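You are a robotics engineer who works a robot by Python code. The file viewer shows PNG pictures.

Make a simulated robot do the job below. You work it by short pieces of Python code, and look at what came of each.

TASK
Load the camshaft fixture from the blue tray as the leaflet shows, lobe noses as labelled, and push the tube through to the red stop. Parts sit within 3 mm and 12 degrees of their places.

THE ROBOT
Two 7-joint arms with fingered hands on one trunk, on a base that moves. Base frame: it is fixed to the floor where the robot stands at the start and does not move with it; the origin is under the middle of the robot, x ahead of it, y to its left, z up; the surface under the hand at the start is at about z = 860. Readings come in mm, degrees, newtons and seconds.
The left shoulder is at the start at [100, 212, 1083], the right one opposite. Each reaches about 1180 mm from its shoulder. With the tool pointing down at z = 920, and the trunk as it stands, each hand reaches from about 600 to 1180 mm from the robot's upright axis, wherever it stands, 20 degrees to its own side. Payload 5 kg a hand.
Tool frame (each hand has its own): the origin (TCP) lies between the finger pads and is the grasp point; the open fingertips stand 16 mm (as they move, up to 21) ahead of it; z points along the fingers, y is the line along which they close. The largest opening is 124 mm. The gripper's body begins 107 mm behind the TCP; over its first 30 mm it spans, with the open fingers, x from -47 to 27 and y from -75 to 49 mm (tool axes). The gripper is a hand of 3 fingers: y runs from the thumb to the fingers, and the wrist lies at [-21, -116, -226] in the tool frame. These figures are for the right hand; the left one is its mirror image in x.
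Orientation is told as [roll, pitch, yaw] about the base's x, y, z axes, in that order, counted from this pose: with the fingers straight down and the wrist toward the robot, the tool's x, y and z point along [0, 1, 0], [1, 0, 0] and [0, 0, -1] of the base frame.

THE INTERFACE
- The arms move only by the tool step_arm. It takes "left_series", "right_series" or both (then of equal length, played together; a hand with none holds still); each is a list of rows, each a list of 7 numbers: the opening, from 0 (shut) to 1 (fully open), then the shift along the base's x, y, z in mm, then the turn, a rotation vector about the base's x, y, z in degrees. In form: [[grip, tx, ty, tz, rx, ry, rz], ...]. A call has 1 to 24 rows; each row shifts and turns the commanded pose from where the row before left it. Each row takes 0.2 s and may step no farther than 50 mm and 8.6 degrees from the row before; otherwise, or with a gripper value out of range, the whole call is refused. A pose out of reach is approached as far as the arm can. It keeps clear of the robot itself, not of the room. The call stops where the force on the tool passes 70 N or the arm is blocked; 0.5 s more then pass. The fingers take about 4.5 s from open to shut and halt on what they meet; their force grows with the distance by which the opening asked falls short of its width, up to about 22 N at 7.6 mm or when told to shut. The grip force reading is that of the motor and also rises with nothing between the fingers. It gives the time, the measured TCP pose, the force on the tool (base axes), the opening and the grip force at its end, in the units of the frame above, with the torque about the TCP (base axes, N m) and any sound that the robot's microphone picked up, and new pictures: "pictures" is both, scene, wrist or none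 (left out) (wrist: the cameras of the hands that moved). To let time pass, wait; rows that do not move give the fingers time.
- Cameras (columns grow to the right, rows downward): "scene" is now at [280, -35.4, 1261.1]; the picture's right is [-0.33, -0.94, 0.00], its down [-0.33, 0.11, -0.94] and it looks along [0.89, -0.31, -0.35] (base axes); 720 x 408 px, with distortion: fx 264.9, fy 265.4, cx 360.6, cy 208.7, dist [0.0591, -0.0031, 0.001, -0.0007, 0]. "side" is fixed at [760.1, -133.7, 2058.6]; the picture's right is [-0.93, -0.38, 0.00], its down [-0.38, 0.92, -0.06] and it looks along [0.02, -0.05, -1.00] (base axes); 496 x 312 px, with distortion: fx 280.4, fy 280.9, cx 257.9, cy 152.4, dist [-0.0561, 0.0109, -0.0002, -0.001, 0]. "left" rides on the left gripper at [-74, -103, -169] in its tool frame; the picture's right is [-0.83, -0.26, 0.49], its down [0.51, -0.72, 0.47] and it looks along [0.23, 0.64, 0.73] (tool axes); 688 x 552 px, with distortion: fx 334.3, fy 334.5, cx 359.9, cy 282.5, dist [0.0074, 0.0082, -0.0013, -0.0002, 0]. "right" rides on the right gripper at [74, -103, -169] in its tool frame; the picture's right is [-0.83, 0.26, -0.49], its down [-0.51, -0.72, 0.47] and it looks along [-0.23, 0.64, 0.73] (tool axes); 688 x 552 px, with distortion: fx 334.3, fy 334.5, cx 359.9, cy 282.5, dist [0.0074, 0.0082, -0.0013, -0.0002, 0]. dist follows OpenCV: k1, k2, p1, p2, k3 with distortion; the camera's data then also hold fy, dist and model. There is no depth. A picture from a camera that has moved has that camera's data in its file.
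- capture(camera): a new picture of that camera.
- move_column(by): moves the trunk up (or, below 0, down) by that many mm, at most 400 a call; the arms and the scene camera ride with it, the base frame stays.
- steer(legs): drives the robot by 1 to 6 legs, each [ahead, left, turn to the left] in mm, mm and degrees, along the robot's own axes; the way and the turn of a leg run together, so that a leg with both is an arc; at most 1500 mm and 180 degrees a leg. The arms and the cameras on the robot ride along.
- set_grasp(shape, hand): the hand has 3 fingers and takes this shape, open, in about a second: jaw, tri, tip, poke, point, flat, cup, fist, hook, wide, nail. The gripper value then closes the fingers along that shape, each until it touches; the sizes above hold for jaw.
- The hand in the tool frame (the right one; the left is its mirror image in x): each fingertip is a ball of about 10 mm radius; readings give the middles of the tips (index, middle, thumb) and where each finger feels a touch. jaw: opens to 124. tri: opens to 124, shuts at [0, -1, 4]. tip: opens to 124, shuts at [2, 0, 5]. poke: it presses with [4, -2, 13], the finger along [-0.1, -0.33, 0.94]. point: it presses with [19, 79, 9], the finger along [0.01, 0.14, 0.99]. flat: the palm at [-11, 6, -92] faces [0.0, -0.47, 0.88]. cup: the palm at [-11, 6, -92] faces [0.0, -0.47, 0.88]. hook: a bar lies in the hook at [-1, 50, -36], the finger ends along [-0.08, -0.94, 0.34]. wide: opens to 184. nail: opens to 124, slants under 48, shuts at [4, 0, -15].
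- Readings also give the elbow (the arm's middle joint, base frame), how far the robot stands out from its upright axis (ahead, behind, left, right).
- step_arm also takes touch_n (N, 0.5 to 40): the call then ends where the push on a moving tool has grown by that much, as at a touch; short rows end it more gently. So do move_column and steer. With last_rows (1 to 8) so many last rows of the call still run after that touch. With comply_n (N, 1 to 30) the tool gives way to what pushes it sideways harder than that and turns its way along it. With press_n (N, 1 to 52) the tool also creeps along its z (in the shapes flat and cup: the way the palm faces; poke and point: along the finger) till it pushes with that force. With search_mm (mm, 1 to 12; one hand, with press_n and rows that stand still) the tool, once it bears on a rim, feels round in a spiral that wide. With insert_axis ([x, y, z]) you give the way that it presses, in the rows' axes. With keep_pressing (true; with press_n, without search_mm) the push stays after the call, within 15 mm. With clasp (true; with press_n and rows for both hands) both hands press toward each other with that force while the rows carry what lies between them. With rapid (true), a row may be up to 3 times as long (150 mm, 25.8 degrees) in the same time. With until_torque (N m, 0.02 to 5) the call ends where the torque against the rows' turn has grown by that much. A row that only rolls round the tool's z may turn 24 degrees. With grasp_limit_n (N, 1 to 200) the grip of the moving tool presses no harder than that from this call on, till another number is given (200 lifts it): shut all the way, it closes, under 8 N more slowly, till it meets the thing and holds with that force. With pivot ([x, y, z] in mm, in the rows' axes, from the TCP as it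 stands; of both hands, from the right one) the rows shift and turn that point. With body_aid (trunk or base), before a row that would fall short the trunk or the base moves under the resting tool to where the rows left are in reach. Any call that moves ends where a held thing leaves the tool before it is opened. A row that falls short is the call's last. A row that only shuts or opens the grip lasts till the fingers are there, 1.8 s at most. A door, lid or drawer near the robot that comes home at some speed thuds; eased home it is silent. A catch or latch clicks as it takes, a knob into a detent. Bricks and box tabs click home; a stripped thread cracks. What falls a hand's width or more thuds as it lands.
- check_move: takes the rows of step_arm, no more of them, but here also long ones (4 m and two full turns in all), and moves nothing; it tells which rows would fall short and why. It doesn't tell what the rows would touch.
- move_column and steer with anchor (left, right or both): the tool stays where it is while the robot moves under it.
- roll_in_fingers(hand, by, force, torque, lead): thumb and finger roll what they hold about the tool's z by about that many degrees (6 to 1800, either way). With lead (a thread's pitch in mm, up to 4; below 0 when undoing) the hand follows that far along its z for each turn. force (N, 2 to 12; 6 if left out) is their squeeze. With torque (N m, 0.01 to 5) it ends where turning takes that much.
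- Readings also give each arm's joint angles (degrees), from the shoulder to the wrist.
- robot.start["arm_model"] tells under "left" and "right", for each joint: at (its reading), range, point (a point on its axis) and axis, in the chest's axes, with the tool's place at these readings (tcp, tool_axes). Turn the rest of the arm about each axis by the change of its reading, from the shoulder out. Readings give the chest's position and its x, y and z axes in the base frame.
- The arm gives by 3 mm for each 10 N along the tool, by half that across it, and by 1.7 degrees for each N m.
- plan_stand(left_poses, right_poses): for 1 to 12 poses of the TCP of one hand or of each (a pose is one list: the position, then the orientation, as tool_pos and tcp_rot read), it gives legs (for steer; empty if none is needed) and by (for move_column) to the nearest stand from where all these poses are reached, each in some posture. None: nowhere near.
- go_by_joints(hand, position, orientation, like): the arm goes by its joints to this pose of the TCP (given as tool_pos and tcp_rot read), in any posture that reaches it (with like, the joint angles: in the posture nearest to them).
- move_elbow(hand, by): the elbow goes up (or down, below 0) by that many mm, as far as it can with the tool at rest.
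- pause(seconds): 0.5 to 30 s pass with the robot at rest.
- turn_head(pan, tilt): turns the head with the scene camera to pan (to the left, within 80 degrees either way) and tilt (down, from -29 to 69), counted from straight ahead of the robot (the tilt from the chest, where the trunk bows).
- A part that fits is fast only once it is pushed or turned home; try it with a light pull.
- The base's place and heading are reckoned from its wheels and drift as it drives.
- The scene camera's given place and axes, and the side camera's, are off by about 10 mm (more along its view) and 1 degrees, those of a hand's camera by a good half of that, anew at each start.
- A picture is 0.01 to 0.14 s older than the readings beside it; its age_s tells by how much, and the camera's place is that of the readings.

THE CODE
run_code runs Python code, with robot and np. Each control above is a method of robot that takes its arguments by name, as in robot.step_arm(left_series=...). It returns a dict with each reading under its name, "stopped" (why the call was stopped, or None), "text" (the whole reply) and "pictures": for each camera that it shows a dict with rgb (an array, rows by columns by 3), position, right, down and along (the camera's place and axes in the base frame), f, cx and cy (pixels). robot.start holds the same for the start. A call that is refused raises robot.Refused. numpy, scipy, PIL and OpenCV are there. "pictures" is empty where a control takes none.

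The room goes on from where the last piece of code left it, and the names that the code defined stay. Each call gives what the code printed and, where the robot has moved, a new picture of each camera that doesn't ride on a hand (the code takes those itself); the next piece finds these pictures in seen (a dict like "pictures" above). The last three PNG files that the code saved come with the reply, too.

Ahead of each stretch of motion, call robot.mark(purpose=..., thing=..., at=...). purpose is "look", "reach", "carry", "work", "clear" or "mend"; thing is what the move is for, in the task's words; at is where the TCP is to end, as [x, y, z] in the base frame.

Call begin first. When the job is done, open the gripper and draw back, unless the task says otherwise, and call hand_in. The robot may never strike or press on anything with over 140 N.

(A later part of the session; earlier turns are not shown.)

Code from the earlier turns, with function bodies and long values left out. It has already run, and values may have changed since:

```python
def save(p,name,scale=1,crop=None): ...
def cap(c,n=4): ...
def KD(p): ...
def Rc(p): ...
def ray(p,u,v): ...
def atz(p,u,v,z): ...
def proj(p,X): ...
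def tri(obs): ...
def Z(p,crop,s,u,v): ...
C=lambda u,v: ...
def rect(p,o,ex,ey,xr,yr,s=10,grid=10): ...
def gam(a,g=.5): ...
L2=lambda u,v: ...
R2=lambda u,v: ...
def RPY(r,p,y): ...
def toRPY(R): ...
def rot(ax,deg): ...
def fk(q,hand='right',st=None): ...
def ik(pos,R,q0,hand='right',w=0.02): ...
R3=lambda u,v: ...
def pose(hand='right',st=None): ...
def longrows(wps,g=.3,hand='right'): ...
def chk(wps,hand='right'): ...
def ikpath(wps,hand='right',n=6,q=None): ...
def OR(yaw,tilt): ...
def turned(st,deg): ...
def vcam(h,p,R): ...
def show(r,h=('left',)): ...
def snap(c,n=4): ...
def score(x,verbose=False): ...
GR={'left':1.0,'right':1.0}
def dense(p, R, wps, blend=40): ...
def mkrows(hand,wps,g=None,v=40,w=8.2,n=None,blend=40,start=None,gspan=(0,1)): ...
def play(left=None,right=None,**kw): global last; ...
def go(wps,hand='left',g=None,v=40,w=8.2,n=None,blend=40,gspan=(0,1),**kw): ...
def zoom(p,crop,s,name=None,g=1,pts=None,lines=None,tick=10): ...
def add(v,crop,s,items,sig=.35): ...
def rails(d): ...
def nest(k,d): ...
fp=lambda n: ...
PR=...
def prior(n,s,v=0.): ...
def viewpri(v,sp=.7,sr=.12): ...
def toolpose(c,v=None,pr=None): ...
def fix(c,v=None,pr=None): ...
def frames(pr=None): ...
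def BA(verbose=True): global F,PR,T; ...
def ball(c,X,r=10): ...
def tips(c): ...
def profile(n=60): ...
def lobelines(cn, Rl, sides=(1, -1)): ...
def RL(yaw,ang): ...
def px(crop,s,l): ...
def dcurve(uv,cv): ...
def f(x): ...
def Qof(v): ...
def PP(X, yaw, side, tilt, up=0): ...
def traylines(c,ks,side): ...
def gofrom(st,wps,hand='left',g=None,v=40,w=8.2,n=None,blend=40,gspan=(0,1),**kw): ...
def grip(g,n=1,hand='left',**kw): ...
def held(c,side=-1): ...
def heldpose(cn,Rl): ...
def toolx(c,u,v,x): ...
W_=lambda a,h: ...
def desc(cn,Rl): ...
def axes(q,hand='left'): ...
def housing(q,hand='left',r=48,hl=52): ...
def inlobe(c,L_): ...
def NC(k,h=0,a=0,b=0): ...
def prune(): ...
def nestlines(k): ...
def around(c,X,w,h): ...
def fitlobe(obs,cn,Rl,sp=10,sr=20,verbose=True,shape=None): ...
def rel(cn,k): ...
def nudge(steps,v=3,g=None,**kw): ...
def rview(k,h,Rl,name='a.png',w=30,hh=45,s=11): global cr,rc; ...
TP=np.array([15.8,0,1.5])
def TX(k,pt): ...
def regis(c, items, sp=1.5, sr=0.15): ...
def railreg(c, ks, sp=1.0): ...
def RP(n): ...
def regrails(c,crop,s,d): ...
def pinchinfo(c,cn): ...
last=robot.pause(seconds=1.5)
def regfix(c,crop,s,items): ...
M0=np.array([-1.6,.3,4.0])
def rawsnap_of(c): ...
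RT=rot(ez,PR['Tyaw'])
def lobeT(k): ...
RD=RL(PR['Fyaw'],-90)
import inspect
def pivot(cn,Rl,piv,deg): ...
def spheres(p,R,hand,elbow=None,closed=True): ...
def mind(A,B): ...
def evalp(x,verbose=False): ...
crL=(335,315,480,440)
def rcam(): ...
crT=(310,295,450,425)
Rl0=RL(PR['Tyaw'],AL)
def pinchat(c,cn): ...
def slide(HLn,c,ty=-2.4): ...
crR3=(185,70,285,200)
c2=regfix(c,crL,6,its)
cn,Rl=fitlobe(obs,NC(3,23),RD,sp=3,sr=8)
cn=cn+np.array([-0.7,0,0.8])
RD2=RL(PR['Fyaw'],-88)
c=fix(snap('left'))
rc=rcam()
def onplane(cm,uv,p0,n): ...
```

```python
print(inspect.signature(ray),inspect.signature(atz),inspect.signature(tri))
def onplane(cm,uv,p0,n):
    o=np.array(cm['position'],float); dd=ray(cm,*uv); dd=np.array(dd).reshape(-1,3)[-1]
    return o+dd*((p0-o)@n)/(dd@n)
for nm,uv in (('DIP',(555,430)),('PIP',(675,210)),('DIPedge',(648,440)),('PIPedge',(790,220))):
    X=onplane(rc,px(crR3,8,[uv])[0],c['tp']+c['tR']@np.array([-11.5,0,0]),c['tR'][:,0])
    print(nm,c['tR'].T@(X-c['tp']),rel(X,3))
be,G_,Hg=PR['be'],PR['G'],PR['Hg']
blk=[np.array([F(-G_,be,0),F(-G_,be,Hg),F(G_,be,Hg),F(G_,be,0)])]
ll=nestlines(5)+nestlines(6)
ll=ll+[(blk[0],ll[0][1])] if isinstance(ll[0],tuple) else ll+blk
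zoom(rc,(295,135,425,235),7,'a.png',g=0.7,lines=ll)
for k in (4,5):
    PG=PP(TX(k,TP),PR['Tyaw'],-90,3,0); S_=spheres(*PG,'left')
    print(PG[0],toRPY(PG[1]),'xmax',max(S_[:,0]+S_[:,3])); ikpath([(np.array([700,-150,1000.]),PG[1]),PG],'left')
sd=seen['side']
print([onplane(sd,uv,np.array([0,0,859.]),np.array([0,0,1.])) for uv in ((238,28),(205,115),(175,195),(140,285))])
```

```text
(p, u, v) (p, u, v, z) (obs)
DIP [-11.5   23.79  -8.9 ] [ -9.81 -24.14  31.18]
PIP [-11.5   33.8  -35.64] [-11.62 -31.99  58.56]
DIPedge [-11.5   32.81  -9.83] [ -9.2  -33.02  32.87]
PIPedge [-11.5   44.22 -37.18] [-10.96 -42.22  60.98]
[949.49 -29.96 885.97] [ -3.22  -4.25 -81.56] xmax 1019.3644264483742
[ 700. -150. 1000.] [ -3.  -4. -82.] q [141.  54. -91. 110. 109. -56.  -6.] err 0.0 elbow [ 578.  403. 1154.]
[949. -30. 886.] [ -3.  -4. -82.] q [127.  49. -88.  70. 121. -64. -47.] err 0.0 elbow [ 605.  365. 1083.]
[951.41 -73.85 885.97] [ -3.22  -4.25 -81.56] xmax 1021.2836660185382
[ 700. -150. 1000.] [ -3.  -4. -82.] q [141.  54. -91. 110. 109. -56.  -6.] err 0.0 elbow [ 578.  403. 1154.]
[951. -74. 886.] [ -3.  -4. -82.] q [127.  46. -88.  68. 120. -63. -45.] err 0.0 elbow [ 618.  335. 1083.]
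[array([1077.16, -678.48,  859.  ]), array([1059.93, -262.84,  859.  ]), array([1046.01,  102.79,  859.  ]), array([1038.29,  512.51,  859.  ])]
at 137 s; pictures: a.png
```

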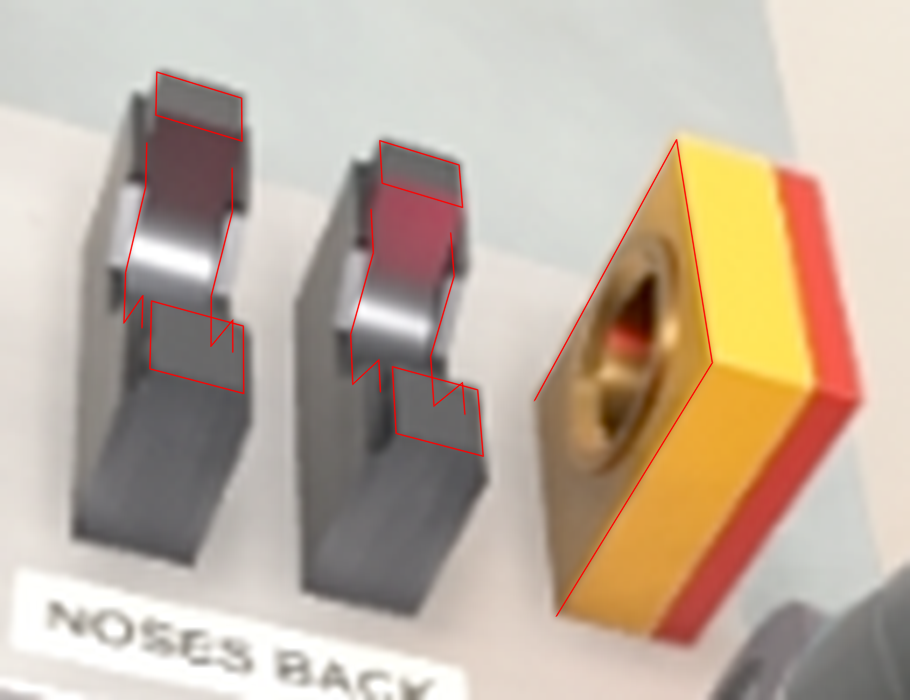

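```python
TLT=6
PG=PP(TX(4,TP),PR['Tyaw'],-90,TLT,0); PH=PP(TX(4,TP),PR['Tyaw'],-90,TLT,26)
p,R=pose('left')
wp=[(p+[-3,25,62],R),(np.array([585,-380,995.]),R),(np.array([615,-160,995.]),R),(np.array([780,-45,975.]),PH[1]),(PH[0]+[-15,0,40],PH[1]),PH]
print(robot.check_move(left_series=longrows(wp+[PG],0.12,'left'))['text'][:200])
assert abs(toRPY(PH[1])[2]+81.5)<2
robot.mark(purpose="clear",thing="lobe in the near NOSES DOWN nest",at=[float(v) for v in p+[0,0,16]])
grip(0.118,1)
go([(p+[-1,0.5,16],R)],v=6)
rc=rcam()
zoom(rc,crR3,8,'a.png',g=0.6,lines=lobelines(NC(3,0),RD)+lobelines(NC(4,0),RD))
robot.mark(purpose="reach",thing="fifth lobe in the blue tray",at=[float(v) for v in PG[0]])
go(wp,v=42,g=0.145,gspan=(0.3,0.35))
c=fix(snap('left'))
zoom(c,crT,6,'c.png',g=0.7,lines=traylines(c,[3,4,5],1))
zoom(c,crT,6,'b.png',g=0.9)
```

```text
every row is in reach
left fingertips at the last pose, as now bent (base frame): [[948.0, -44.0, 881.0], [969.0, -18.0, 952.0], [947.0, -16.0, 880.0]]
t 138.5 stopped None base [0.5, -0.1, -20.4]
left [589.9, -476.7, 927.6] [5.2, -5.1, -83.1] F [0.9, 0.2, -0.3] T [-0.02, -0.01, 0.0] open 14.7 gf 0.1 tips [[-3.1, 17.3, 5.2], [11.5, -4.7, -65.4], [0.6, -18.5, 4.0]] q [140.7, 15.9, -98.9, 99.1, 79.6, -45.9, 27.7] elbow [626.5, 94.7, 1190.2]
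{'left_mean force': [0.14, 0.06, 0.05], 'right_mean force': [0.0, -0.01, 0.0], "left joints allow a turn about the tool's z of": [180.0, -160.0]}
t 139.7 stopped None base [0.6, -0.1, -20.4]
left [588.4, -475.7, 941.5] [5.2, -5.0, -83.2] F [-0.7, -0.3, 0.2] T [0.0, 0.04, -0.01] open 15.2 gf 0.0 tips [[-3.1, 17.3, 5.2], [12.4, -5.5, -58.4], [0.6, -18.5, 4.0]] q [141.9, 15.8, -98.7, 99.1, 81.1, -46.3, 27.3] elbow [629.7, 98.1, 1197.4]
{"left joints allow a turn about the tool's z of": [180.0, -160.0]}
t 144.6 stopped None base [0.6, -0.1, -20.4]
left [949.4, -31.2, 912.5] [-6.3, -3.8, -81.7] F [-1.0, 0.4, 0.4] T [0.04, -0.01, -0.02] open 18.3 gf 0.1 tips [[-2.5, 18.5, 4.9], [12.1, -4.0, -56.7], [0.0, -19.8, 3.8]] q [130.1, 47.7, -90.4, 65.8, 124.7, -67.9, -46.9] elbow [608.2, 352.4, 1102.9]
{"left joints allow a turn about the tool's z of": [60.0, -200.0]}
at 145 s; pictures: scene, side, a.png, c.png, b.png
```

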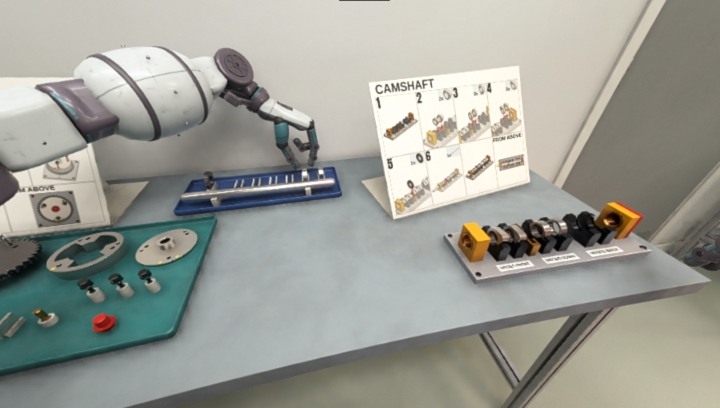

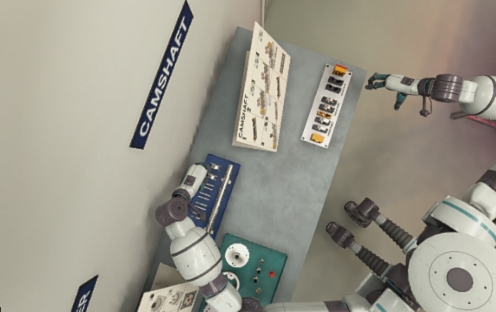

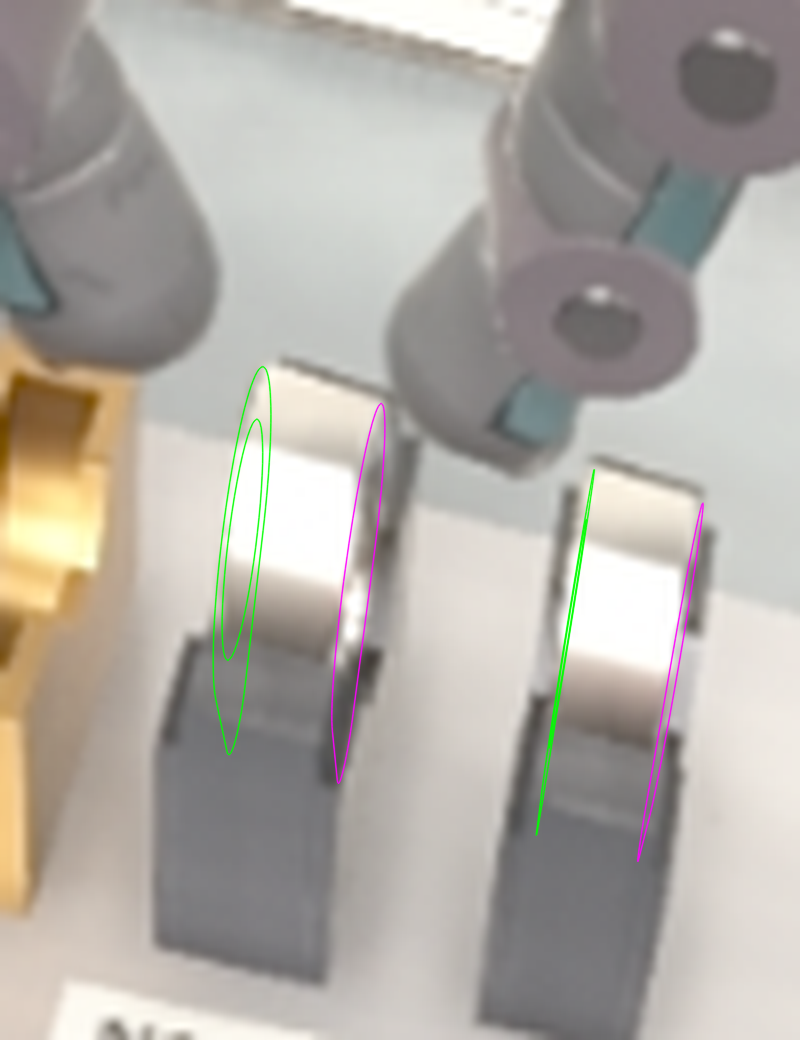

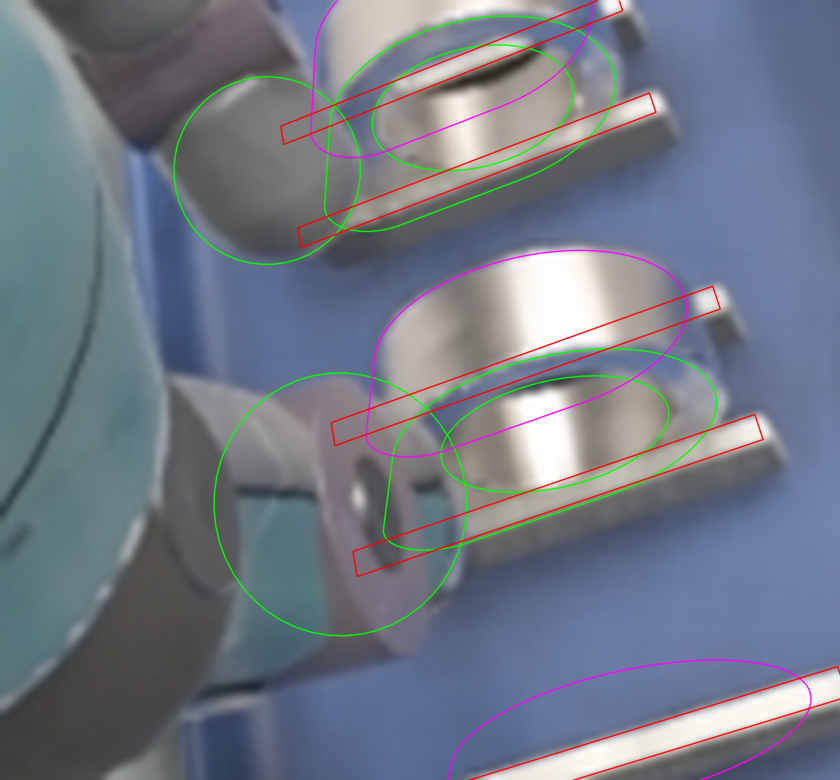

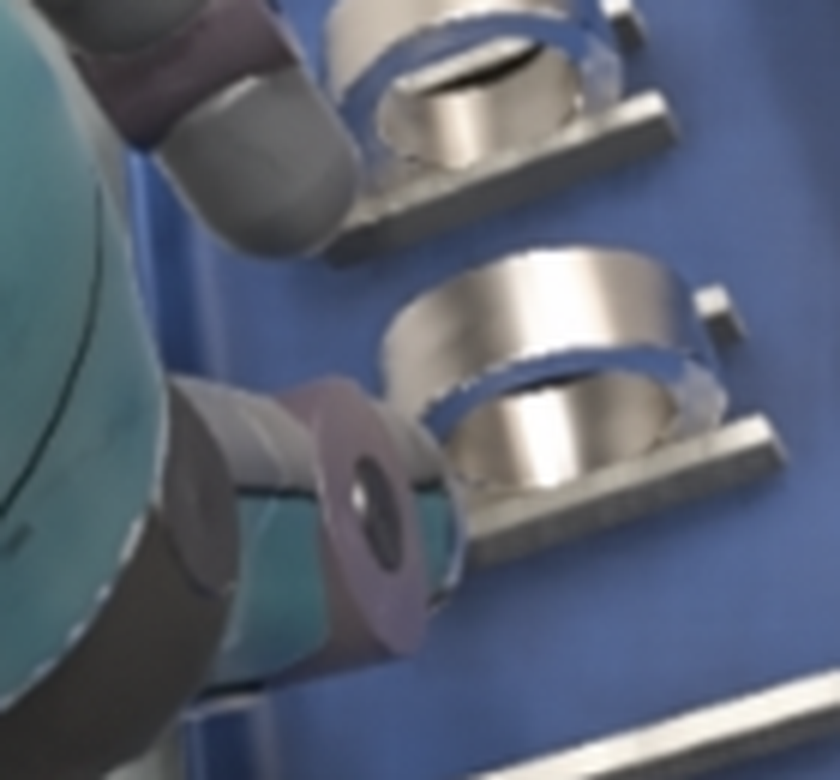

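```python
obs=[(c,'o',-1,px(crT,6,[(384,350),(410,300),(470,268),(560,247),(630,250),(680,278)])),
(c,'o',1,px(crT,6,[(430,410),(480,376),(540,355),(620,346),(690,360),(724,400)])),
(c,'b',1,px(crT,6,[(455,440),(500,398),(580,376),(650,380),(678,410),(520,488)]))]
cn,Rl=fitlobe(obs,lobeT(4),Rl0,sp=1.0,sr=0.5); desc(cn,Rl); print(cn-lobeT(4))
LC=cn.copy()
PG=PP(TX(4,TP)+(cn-lobeT(4)),PR['Tyaw'],-90,TLT,0)
gofrom((c['tp'],c['tR']),[PG],v=5,touch_n=4)
c=fix(snap('left'))
print(PG[0],c['tp'])
zoom(c,crT,6,'c.png',g=0.7,lines=lobelines(LC,Rl0))
zoom(c,crT,6,'a.png',g=0.9)
```

```text
d [-0.93 -0.08 -0.1  -0.01 -0.02 -0.08] sd [0.2  0.41 0.73 0.4  0.5  0.4 ] res px 0.2970949821884199
centre [931.07 -31.58 880.5 ] yaw 2.4 lean -0.1 nose -31.8 lowest 862.9
[-0.93 -0.08 -0.1 ]
t 146.6 stopped None base [0.5, -0.1, -20.4]
left [948.9, -29.2, 884.3] [-6.4, -3.9, -81.1] F [0.0, 0.2, -1.0] T [-0.01, 0.04, 0.02] open 18.3 gf 0.1 tips [[-2.5, 18.5, 4.9], [12.1, -4.0, -56.7], [0.0, -19.8, 3.8]] q [129.0, 48.2, -91.7, 66.6, 125.1, -65.6, -47.6] elbow [607.5, 356.2, 1092.2]
{"left joints allow a turn about the tool's z of": [60.0, -210.0]}
[948.77 -30.03 885.77] [949.25 -28.99 883.21]
at 147 s; pictures: scene, side, c.png, a.png
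```

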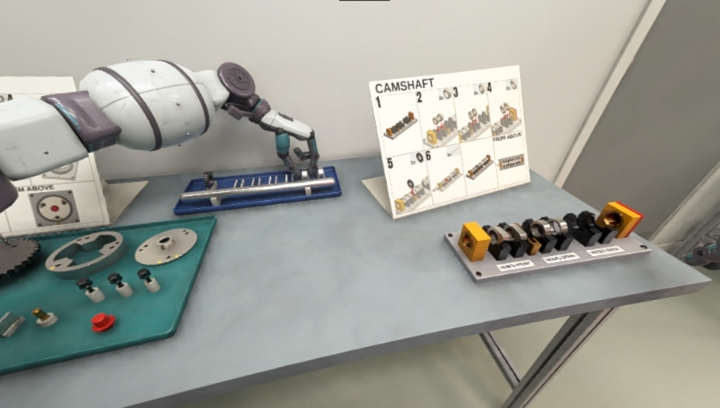

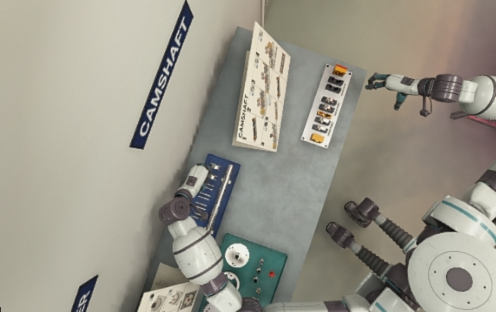

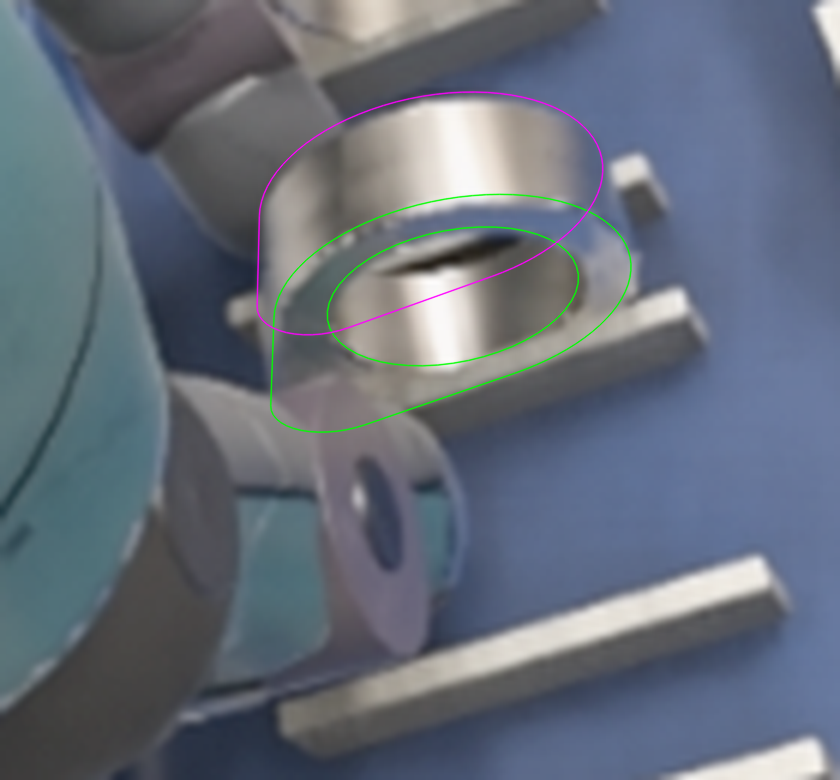

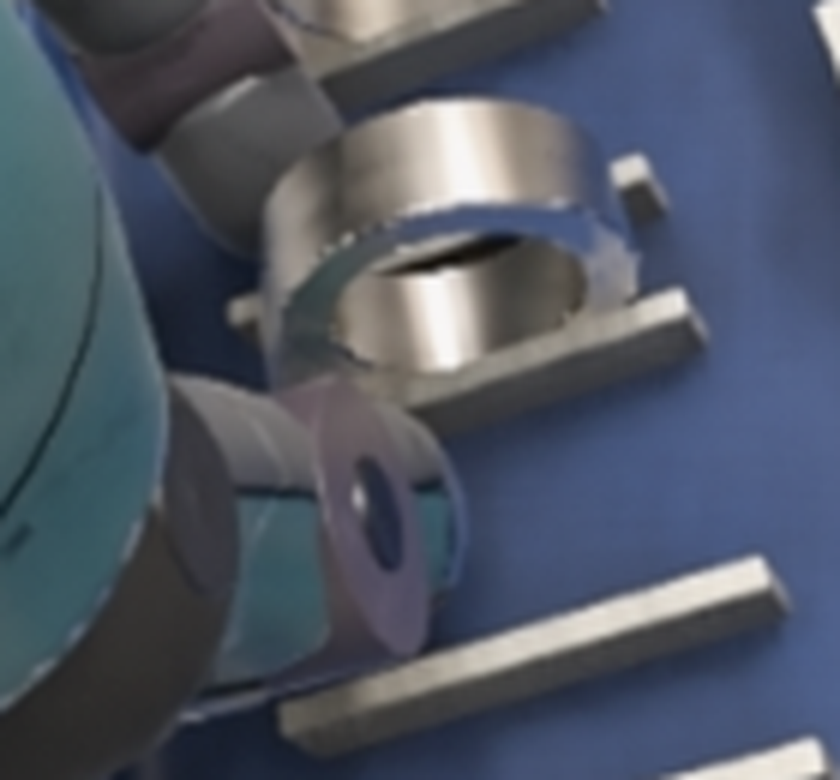

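```python
obs=[(c,'o',-1,px(crT,6,[(264,280),(265,210),(295,162),(345,127),(420,101),(490,98),(560,116),(600,150)])),
(c,'o',1,px(crT,6,[(282,315),(320,263),(380,226),(460,204),(540,203),(600,220),(638,270)])),
(c,'b',1,px(crT,6,[(334,310),(370,268),(440,238),(520,234),(570,255),(587,288),(565,322),(430,372),(360,362)]))]
cn,Rl=fitlobe(obs,LC,Rl0,sp=1.0,sr=0.5)
m=pinchat(c,cn)
cn_,Rl_=fitlobe(obs,LC,Rl0,sp=4.0,sr=0.5)
m=pinchat(c,cn_)
```

```text
d [-0.43  0.84 -0.19 -0.01  0.08  0.27] sd [0.19 0.37 0.56 0.36 0.48 0.37] res px 0.19125761027202226
pinch [16.7   0.16 -0.87] r 16.72565216282826 ang -2.9762812172341233
d [-0.49  0.98  0.03 -0.02  0.1   0.26] sd [0.23 0.48 0.72 0.36 0.48 0.37] res px 0.19086470764459743
pinch [16.76  0.01 -1.08] r 16.796253150422025 ang -3.688443717913073
at 147 s; pictures: none, as the robot has not moved
```

```python
GR['left']=0.056
play(left=[[0.056,0,0,1.0,0,0,0],[0.056,0,0,0,0,0,0],[0.056,0,0,0,0,0,0]])
c=fix(snap('left')); pinchinfo(c,cn)
zoom(c,crT,6,'a.png',g=0.8)
t=last['left_touch']
if t[0] is not None and t[2] is not None and last['left_opening']>5:
    p,R=pose('left')
    robot.mark(purpose="carry",thing="lobe into the far NOSES BACK nest",at=[float(v) for v in NC(6,18,5)])
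    go([(p+[-1,0,8],R),(p+[-4,0,18],R),(p+[-8,2,30],R)],v=5,blend=5)
c=fix(snap('left'))
zoom(c,crT,6,'b.png',g=0.8)
```

```text
t 147.7 stopped None base [0.6, -0.1, -20.4]
left [949.6, -29.3, 885.7] [-6.4, -3.9, -81.1] F [1.1, -0.1, 0.3] T [0.01, 0.01, -0.01] open 7.9 gf 8.6 tips [[-3.8, 13.0, 5.0], [12.2, -3.7, -62.1], [0.0, -13.5, 2.4]] q [129.1, 48.2, -91.6, 66.6, 125.1, -65.7, -47.6] elbow [607.8, 353.1, 1088.3]
{'left_mean force': [0.18, -0.15, 0.38], 'left_touch': [[-1.9, 5.7, 5.4], None, [-1.1, -5.3, 4.2]], 'right_mean force': [-0.08, -0.07, -0.03], "left joints allow a turn about the tool's z of": [60.0, -210.0]}
touch [17.64 -5.68 -0.29] touch-mid [ 1.9 -7.3  0.4]
touch [17.32  5.4   0.07] touch-mid [-1.1  8.2  1.8]
t 150.0 stopped None base [0.6, -0.2, -20.4]
left [940.3, -25.4, 916.2] [-6.4, -3.9, -81.1] F [0.1, 0.3, 0.3] T [-0.01, 0.0, 0.02] open 7.8 gf 5.3 tips [[-3.8, 13.0, 5.0], [11.4, -4.6, -69.5], [0.0, -13.5, 2.4]] q [131.5, 49.2, -91.9, 68.4, 125.2, -67.0, -45.6] elbow [604.4, 361.9, 1106.5]
{'left_touch': [[-2.9, 6.1, 5.8], None, [-1.5, -5.9, 2.9]], "left joints allow a turn about the tool's z of": [60.0, -210.0]}
at 150 s; pictures: scene, side, a.png, b.png
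```

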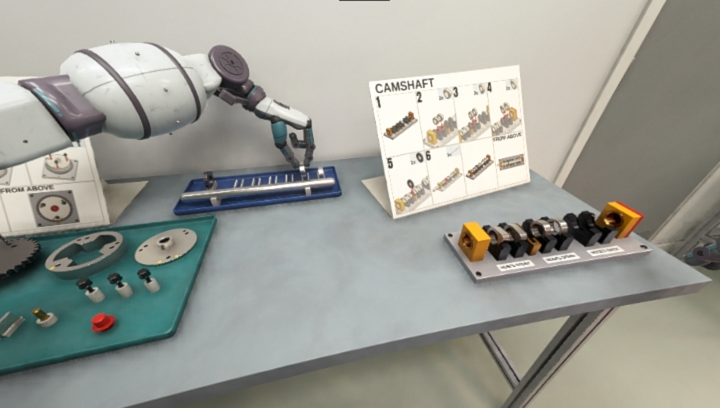

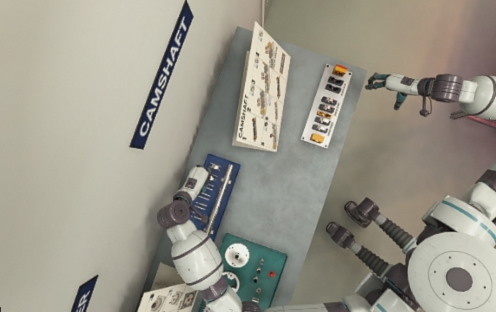

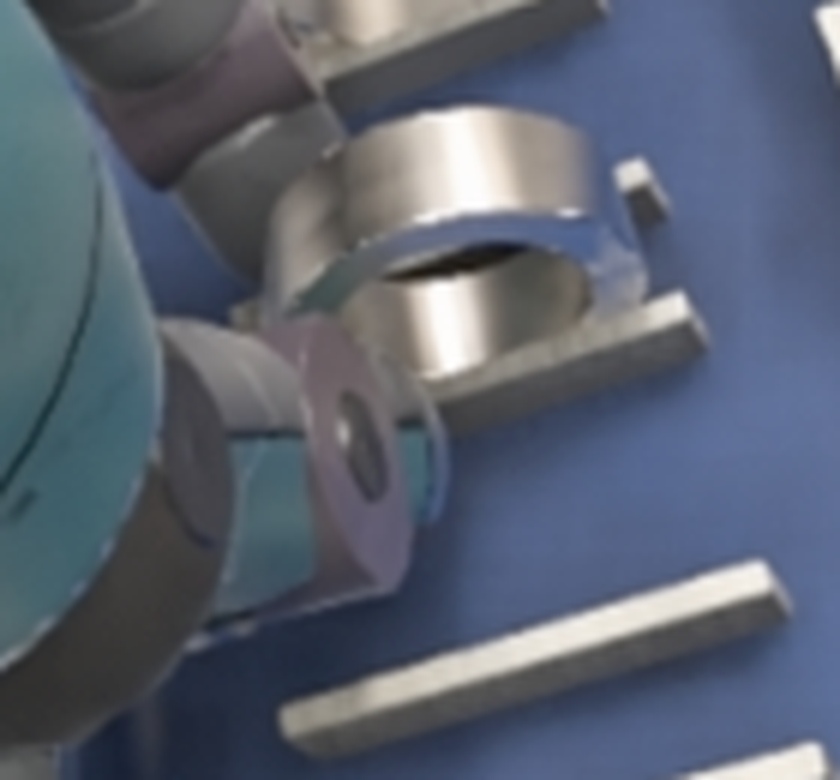

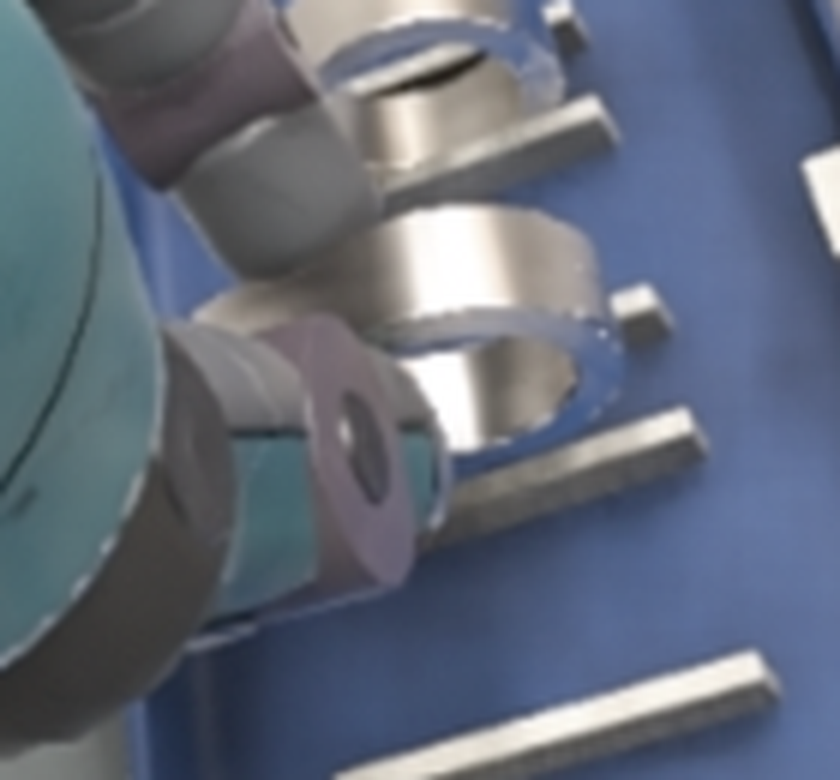

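```python
obs=[(c,'o',-1,px(crT,6,[(195,316),(235,290),(320,256),(390,218),(460,202),(530,209),(585,238)])),
(c,'o',1,px(crT,6,[(380,328),(450,310),(520,308),(590,320),(622,358),(603,412),(540,447)])),
(c,'b',1,px(crT,6,[(410,355),(480,339),(540,340),(577,366),(560,410),(510,438),(460,451)]))]
p,R=c['tp'],c['tR']; pv=p+R@M0
cnB,RlB=pivot(pv-RT@np.array([17.3,0,0]),Rl0,pv,-55)
cn,Rl=fitlobe(obs,cnB,RlB,sp=3,sr=10); desc(cn,Rl); pinchinfo(c,cn)
zoom(c,crT,6,'a.png',g=0.7,lines=lobelines(cn,Rl))
HLn=(c['tR'].T@(cn-c['tp']),c['tR'].T@Rl); print(HLn[0], Rl.T@(pv-cn))
```

```text
d [-0.45  0.2  -1.08 -0.75  0.92  0.33] sd [0.36 0.85 1.53 0.52 2.33 0.83] res px 0.3427557358220976
centre [928.65 -26.53 897.  ] yaw 2.5 lean -0.8 nose 22.3 lowest 879.3
touch [ 9.55 -6.24 14.  ] touch-mid [ 0.9 -6.9  0.8]
touch [ 9.88  6.03 15.91] touch-mid [-1.5  7.6  0.5]
[-10.13  -2.1   20.17] [15.37 -0.44 10.17]
at 150 s; pictures: a.png
```

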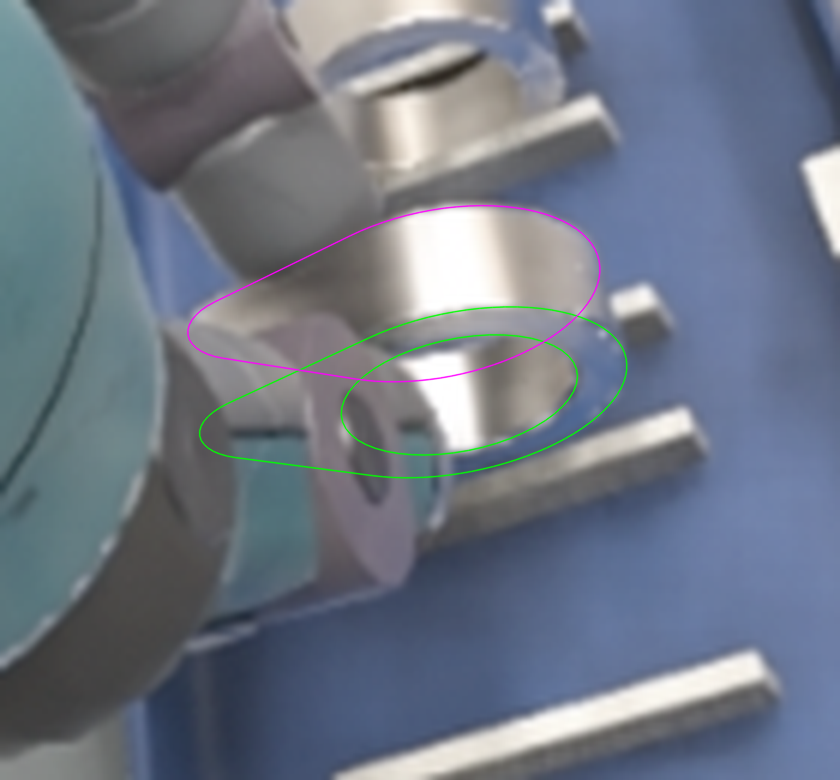

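```python
HL=HLn
grip(0.028,1)
c=fix(snap('left'))
zoom(c,crT,6,'a.png',g=0.7,lines=held(c,1))
```

```text
t 150.6 stopped None base [0.5, -0.1, -20.4]
left [940.3, -25.3, 916.0] [-6.4, -3.9, -81.1] F [0.0, 0.0, 0.1] T [-0.03, 0.02, -0.01] open 7.9 gf 13.1 tips [[-3.8, 13.0, 5.0], [12.2, -2.5, -70.0], [1.0, -13.1, 3.1]] q [131.5, 49.2, -91.9, 68.4, 125.1, -67.0, -45.6] elbow [604.4, 361.9, 1106.5]
{'left_mean force': [0.01, -0.09, -0.4], 'left_touch': [[-1.4, 6.2, 5.7], None, [-1.8, -4.8, 3.2]], 'right_mean force': [0.15, -0.07, 0.12], "left joints allow a turn about the tool's z of": [60.0, -210.0]}
at 151 s; pictures: scene, side, a.png
```

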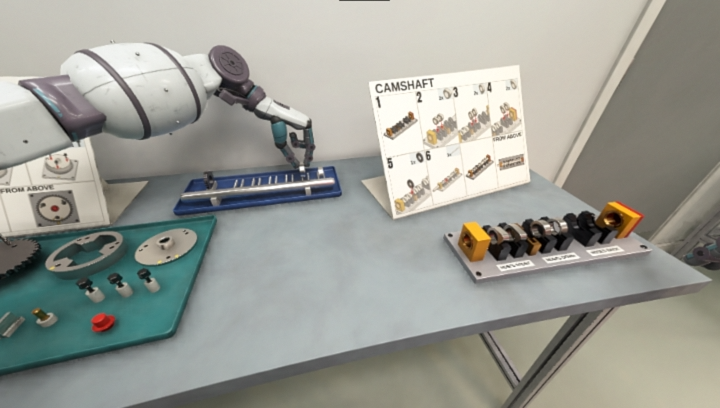

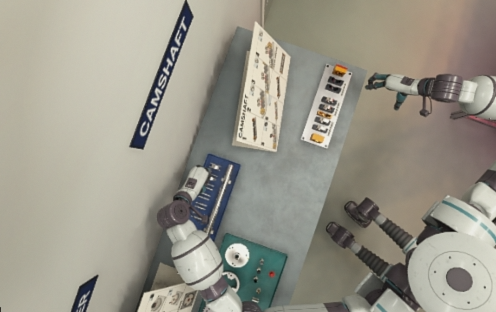

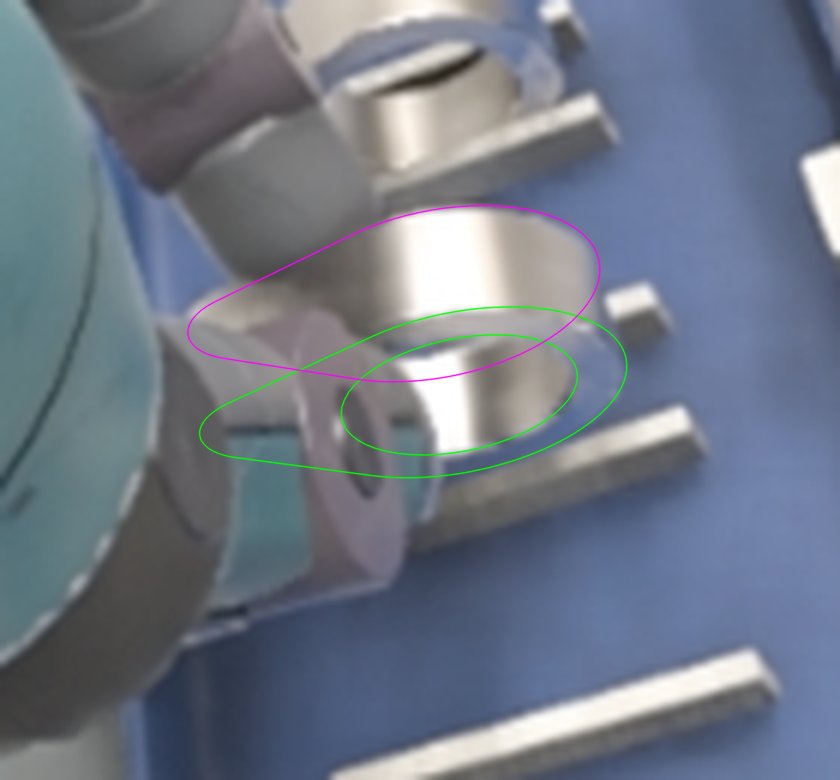

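```python
RB=RL(PR['Fyaw'],30); RB0=RL(PR['Fyaw'],28)
P2=heldpose(NC(6,62),RB0); P3=heldpose(NC(6,20),RB0)
p,R=pose('left')
wp=[(p+[-12,3,40],R),(np.array([780,-45,985.]),R),(np.array([622,-165,998.]),P2[1]),(np.array([596,-385,995.]),P2[1]),(P2[0]+[0,15,0],P2[1]),P3]
print(robot.check_move(left_series=longrows(wp+[heldpose(NC(6,0),RB)],0.028,'left'))['text'][:200])
robot.mark(purpose="carry",thing="lobe into the far NOSES BACK nest",at=[float(v) for v in heldpose(NC(6,0),RB)[0]])
go(wp,v=42,blend=35)
rc=rcam(); c=fix(snap('left'))
crR6=(310,100,410,230)
zoom(rc,crR6,8,'b.png',g=0.6,lines=nestlines(6)+nestlines(5)+lobelines(NC(6,20),RB))
zoom(rc,crR6,8,'a.png',g=0.8)
crL6=(325,305,480,440)
zoom(c,crL6,6,'c.png',g=0.6,lines=nestlines(5)+nestlines(6))
```

```text
every row is in reach
left fingertips at the last pose, as now bent (base frame): [[604.0, -615.0, 922.0], [614.0, -593.0, 996.0], [604.0, -589.0, 922.0]]
t 155.7 stopped None base [0.6, -0.1, -20.4]
left [604.7, -602.4, 948.2] [-0.7, -3.7, -81.8] F [0.2, 0.2, -0.4] T [-0.03, 0.01, 0.0] open 7.6 gf 11.8 tips [[-3.8, 13.0, 5.0], [12.0, -2.7, -71.0], [0.1, -13.6, 2.7]] q [139.1, 0.8, -97.0, 74.3, 94.8, -47.1, 15.0] elbow [595.2, -26.8, 1177.1]
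{'left_touch': [[-2.3, 6.1, 4.6], None, [-1.3, -5.8, 3.7]], "left joints allow a turn about the tool's z of": [70.0, -110.0]}
at 156 s; pictures: scene, side, b.png, a.png, c.png
```

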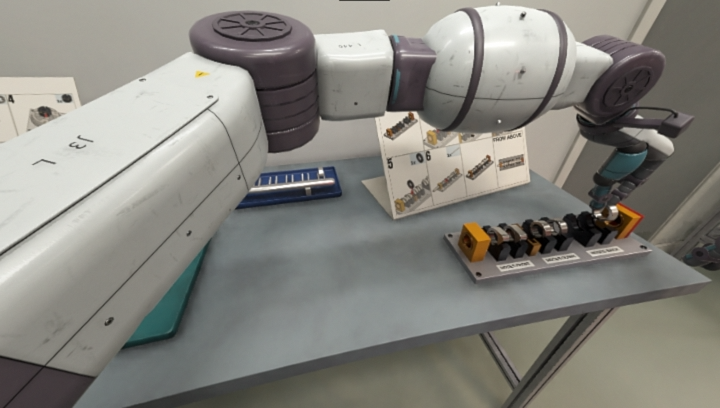

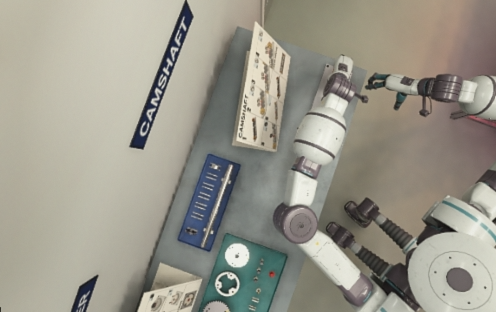

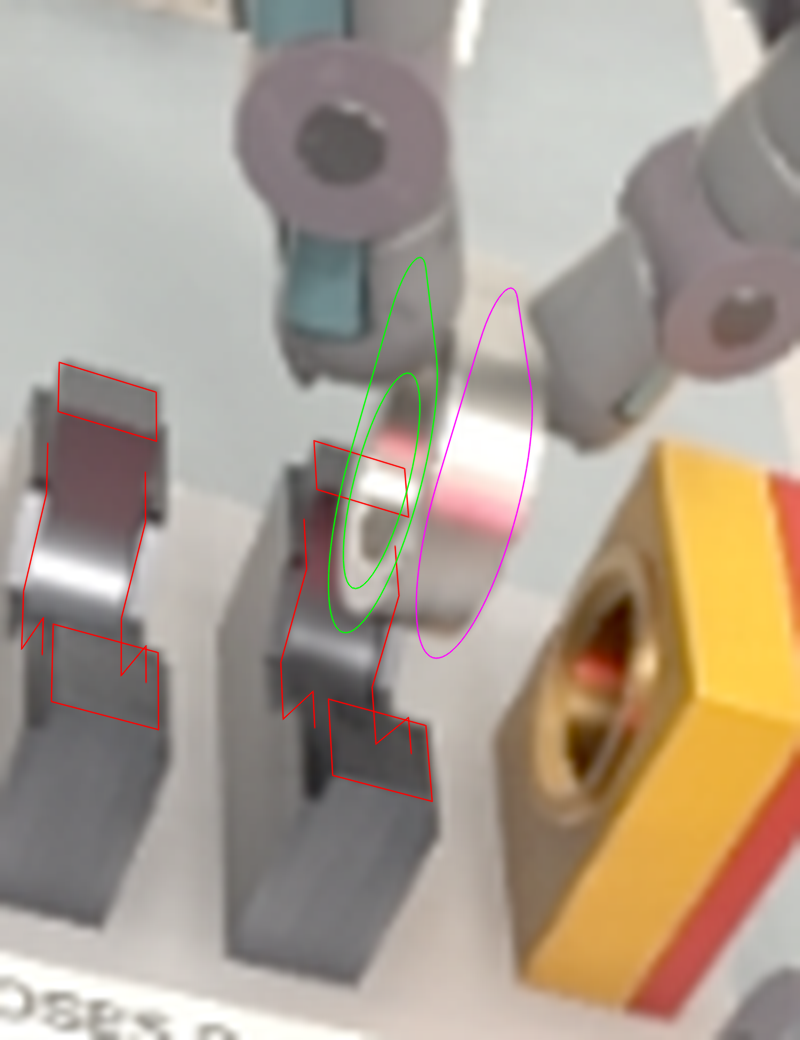

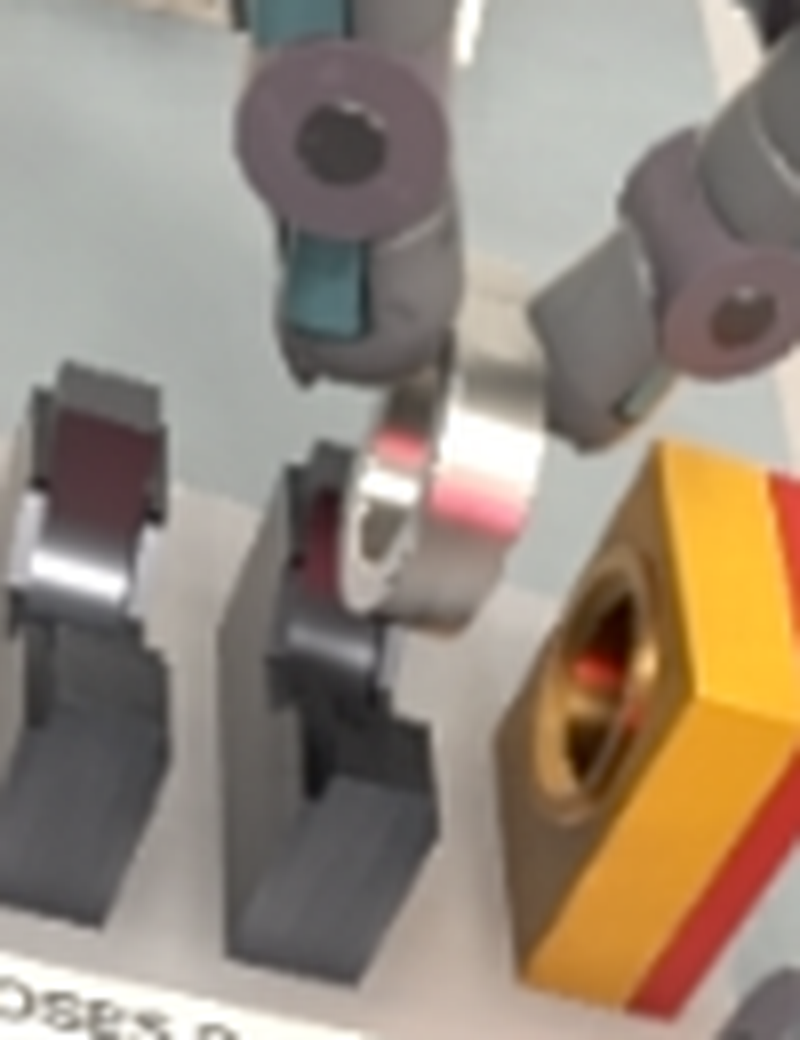

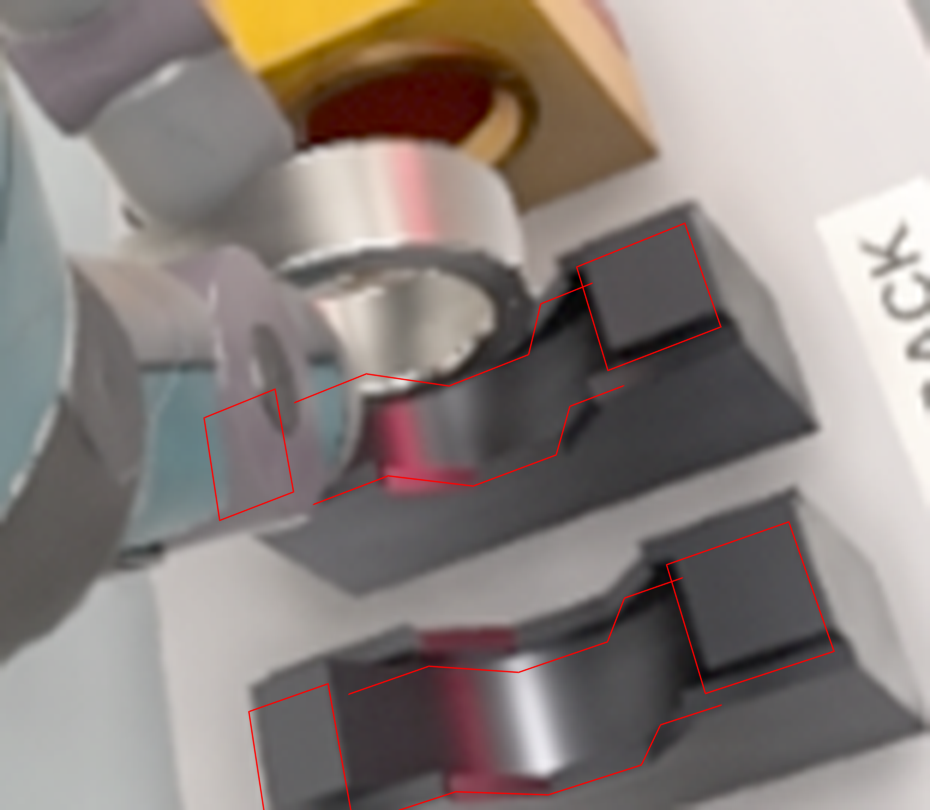

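```python
its=nest(6,{'-A,W,0':(820,428),'A,W,0':(358,597),'-A,w,H':(728,308),'-A,-w,H':(692,202),'-ad,w,H':(614,348)})+nest(5,{'-A,W,0':(928,728),'-A,w,H':(838,628),'-A,-w,H':(794,497),'-ad,w,H':(710,668),'A,-w,H':(251,688),'af,-w,H':(330,660)})+[('F(-G,be,0)',(658,154))]
c2=regfix(c,crL6,6,its)
obs=[(c2,'o',-1,px(crL6,6,[(125,243),(215,203),(295,157),(370,139),(440,145),(495,172)])),
(c2,'o',1,px(crL6,6,[(290,265),(360,248),(430,246),(500,260),(532,300)])),
(c2,'b',1,px(crL6,6,[(320,285),(390,268),(450,273),(492,305),(475,350),(420,383),(370,394)])),
(rc,'o',1,px(crR6,8,[(372,425),(352,480),(340,550),(345,600),(368,610),(432,490),(445,420)])),
(rc,'o',-1,px(crR6,8,[(545,420),(536,495),(510,560),(485,605),(455,635)]))]
cn,Rl=fitlobe(obs,NC(6,23),RB,sp=3,sr=8); desc(cn,Rl); print(rel(cn,6)); pinchinfo(c2,cn)
print(c2['tR'].T@(cn-c2['tp']),HL[0],c2['tp'],c['tp'])
zoom(c2,crL6,6,'b.png',g=0.6,lines=nestlines(5)+nestlines(6)+lobelines(cn,Rl))
zoom(rc,crR6,8,'a.png',g=0.8,lines=nestlines(6)+lobelines(cn,Rl))
```

```text
regis [ 1.3   1.97 -0.37  0.09  0.19  0.05] 0.2994899030293065
d [ 1.4  -1.27 -2.44  1.18  6.45 -2.19] sd [0.23 0.21 0.44 0.43 1.76 0.72] res px 0.4166353703663928
centre [ 596.33 -602.6   925.73] yaw 1.0 lean 2.0 nose 23.5 lowest 907.9
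[ 1.34 -1.33 20.56]
touch [ 8.85 -5.51 17.34] touch-mid [ 1.5 -6.9 -0.4]
touch [ 8.66  6.46 17.48] touch-mid [-1.4  7.8  1. ]
[-10.29  -1.34  21.63] [-10.13  -2.1   20.17] [ 606.83 -601.07  947.25] [ 605.54 -603.04  947.61]
at 156 s; pictures: b.png, a.png
```

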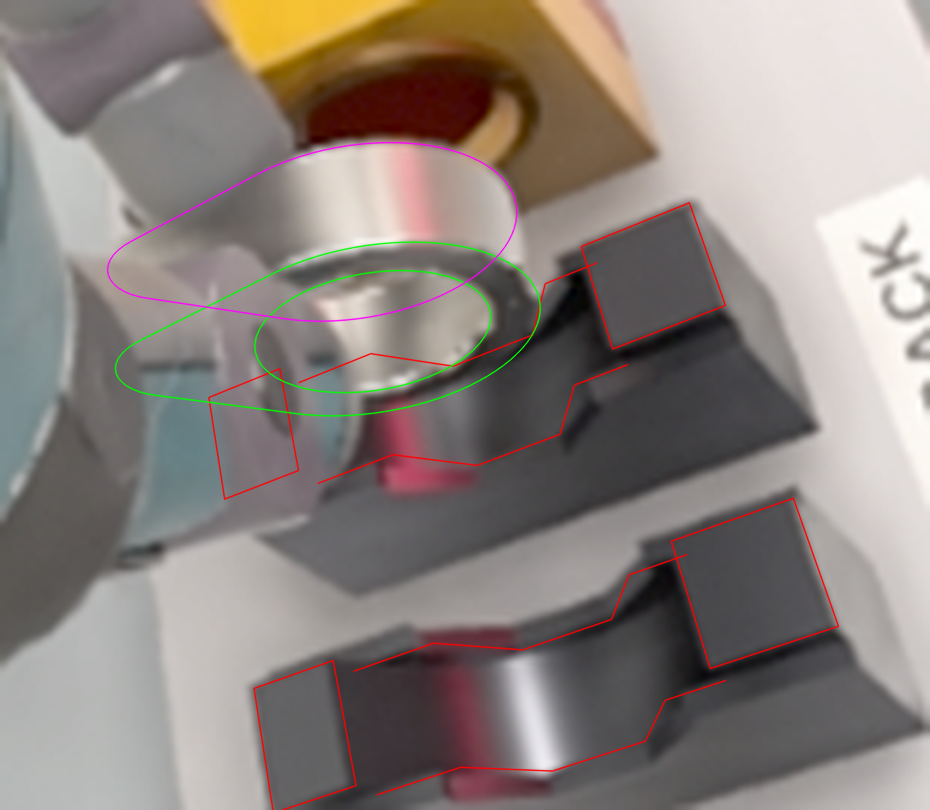

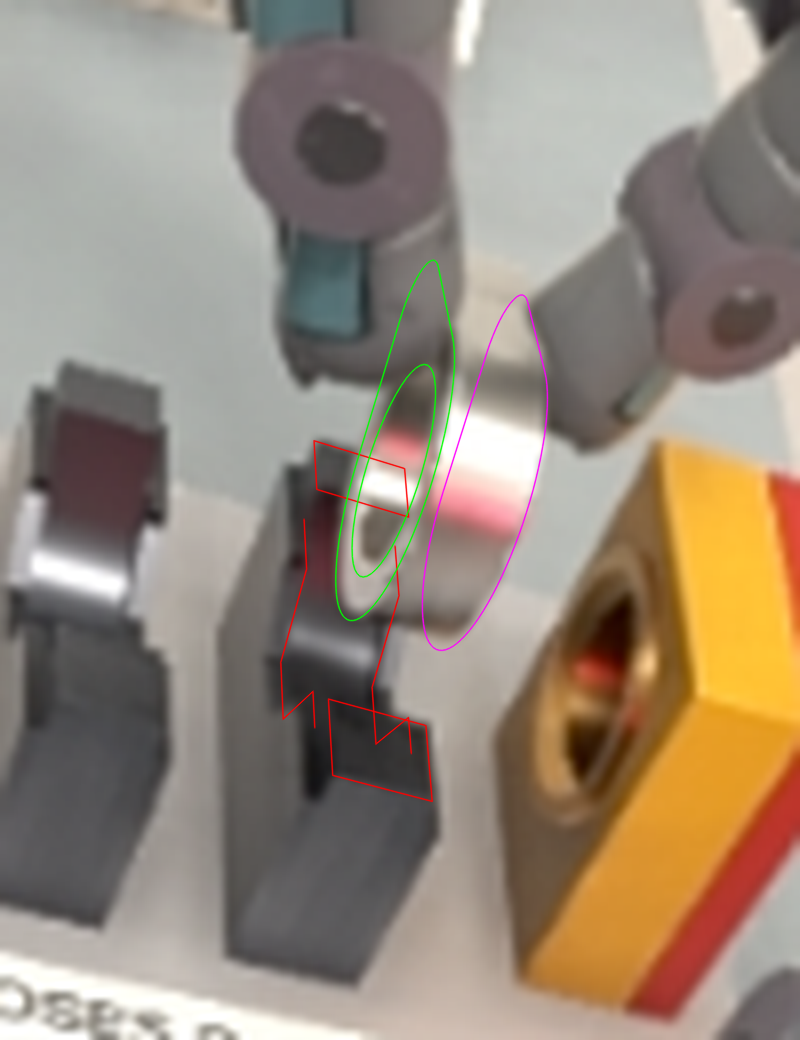

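```python
rc=rcam(); c3=fix(snap('left'))
c2b=dict(c2); c2b['rgb']=c3['rgb']
zoom(c2b,crL6,6,'b.png',g=0.8,lines=nestlines(5)+nestlines(6)+lobelines(cn,Rl))
crZ=(335,122,395,202)
zoom(rc,crZ,12,'a.png',g=1.0)
zoom(rc,crZ,12,'c.png',g=1.0,lines=nestlines(6)+lobelines(cn,Rl))
```

```text
at 156 s; pictures: b.png, a.png, c.png
```

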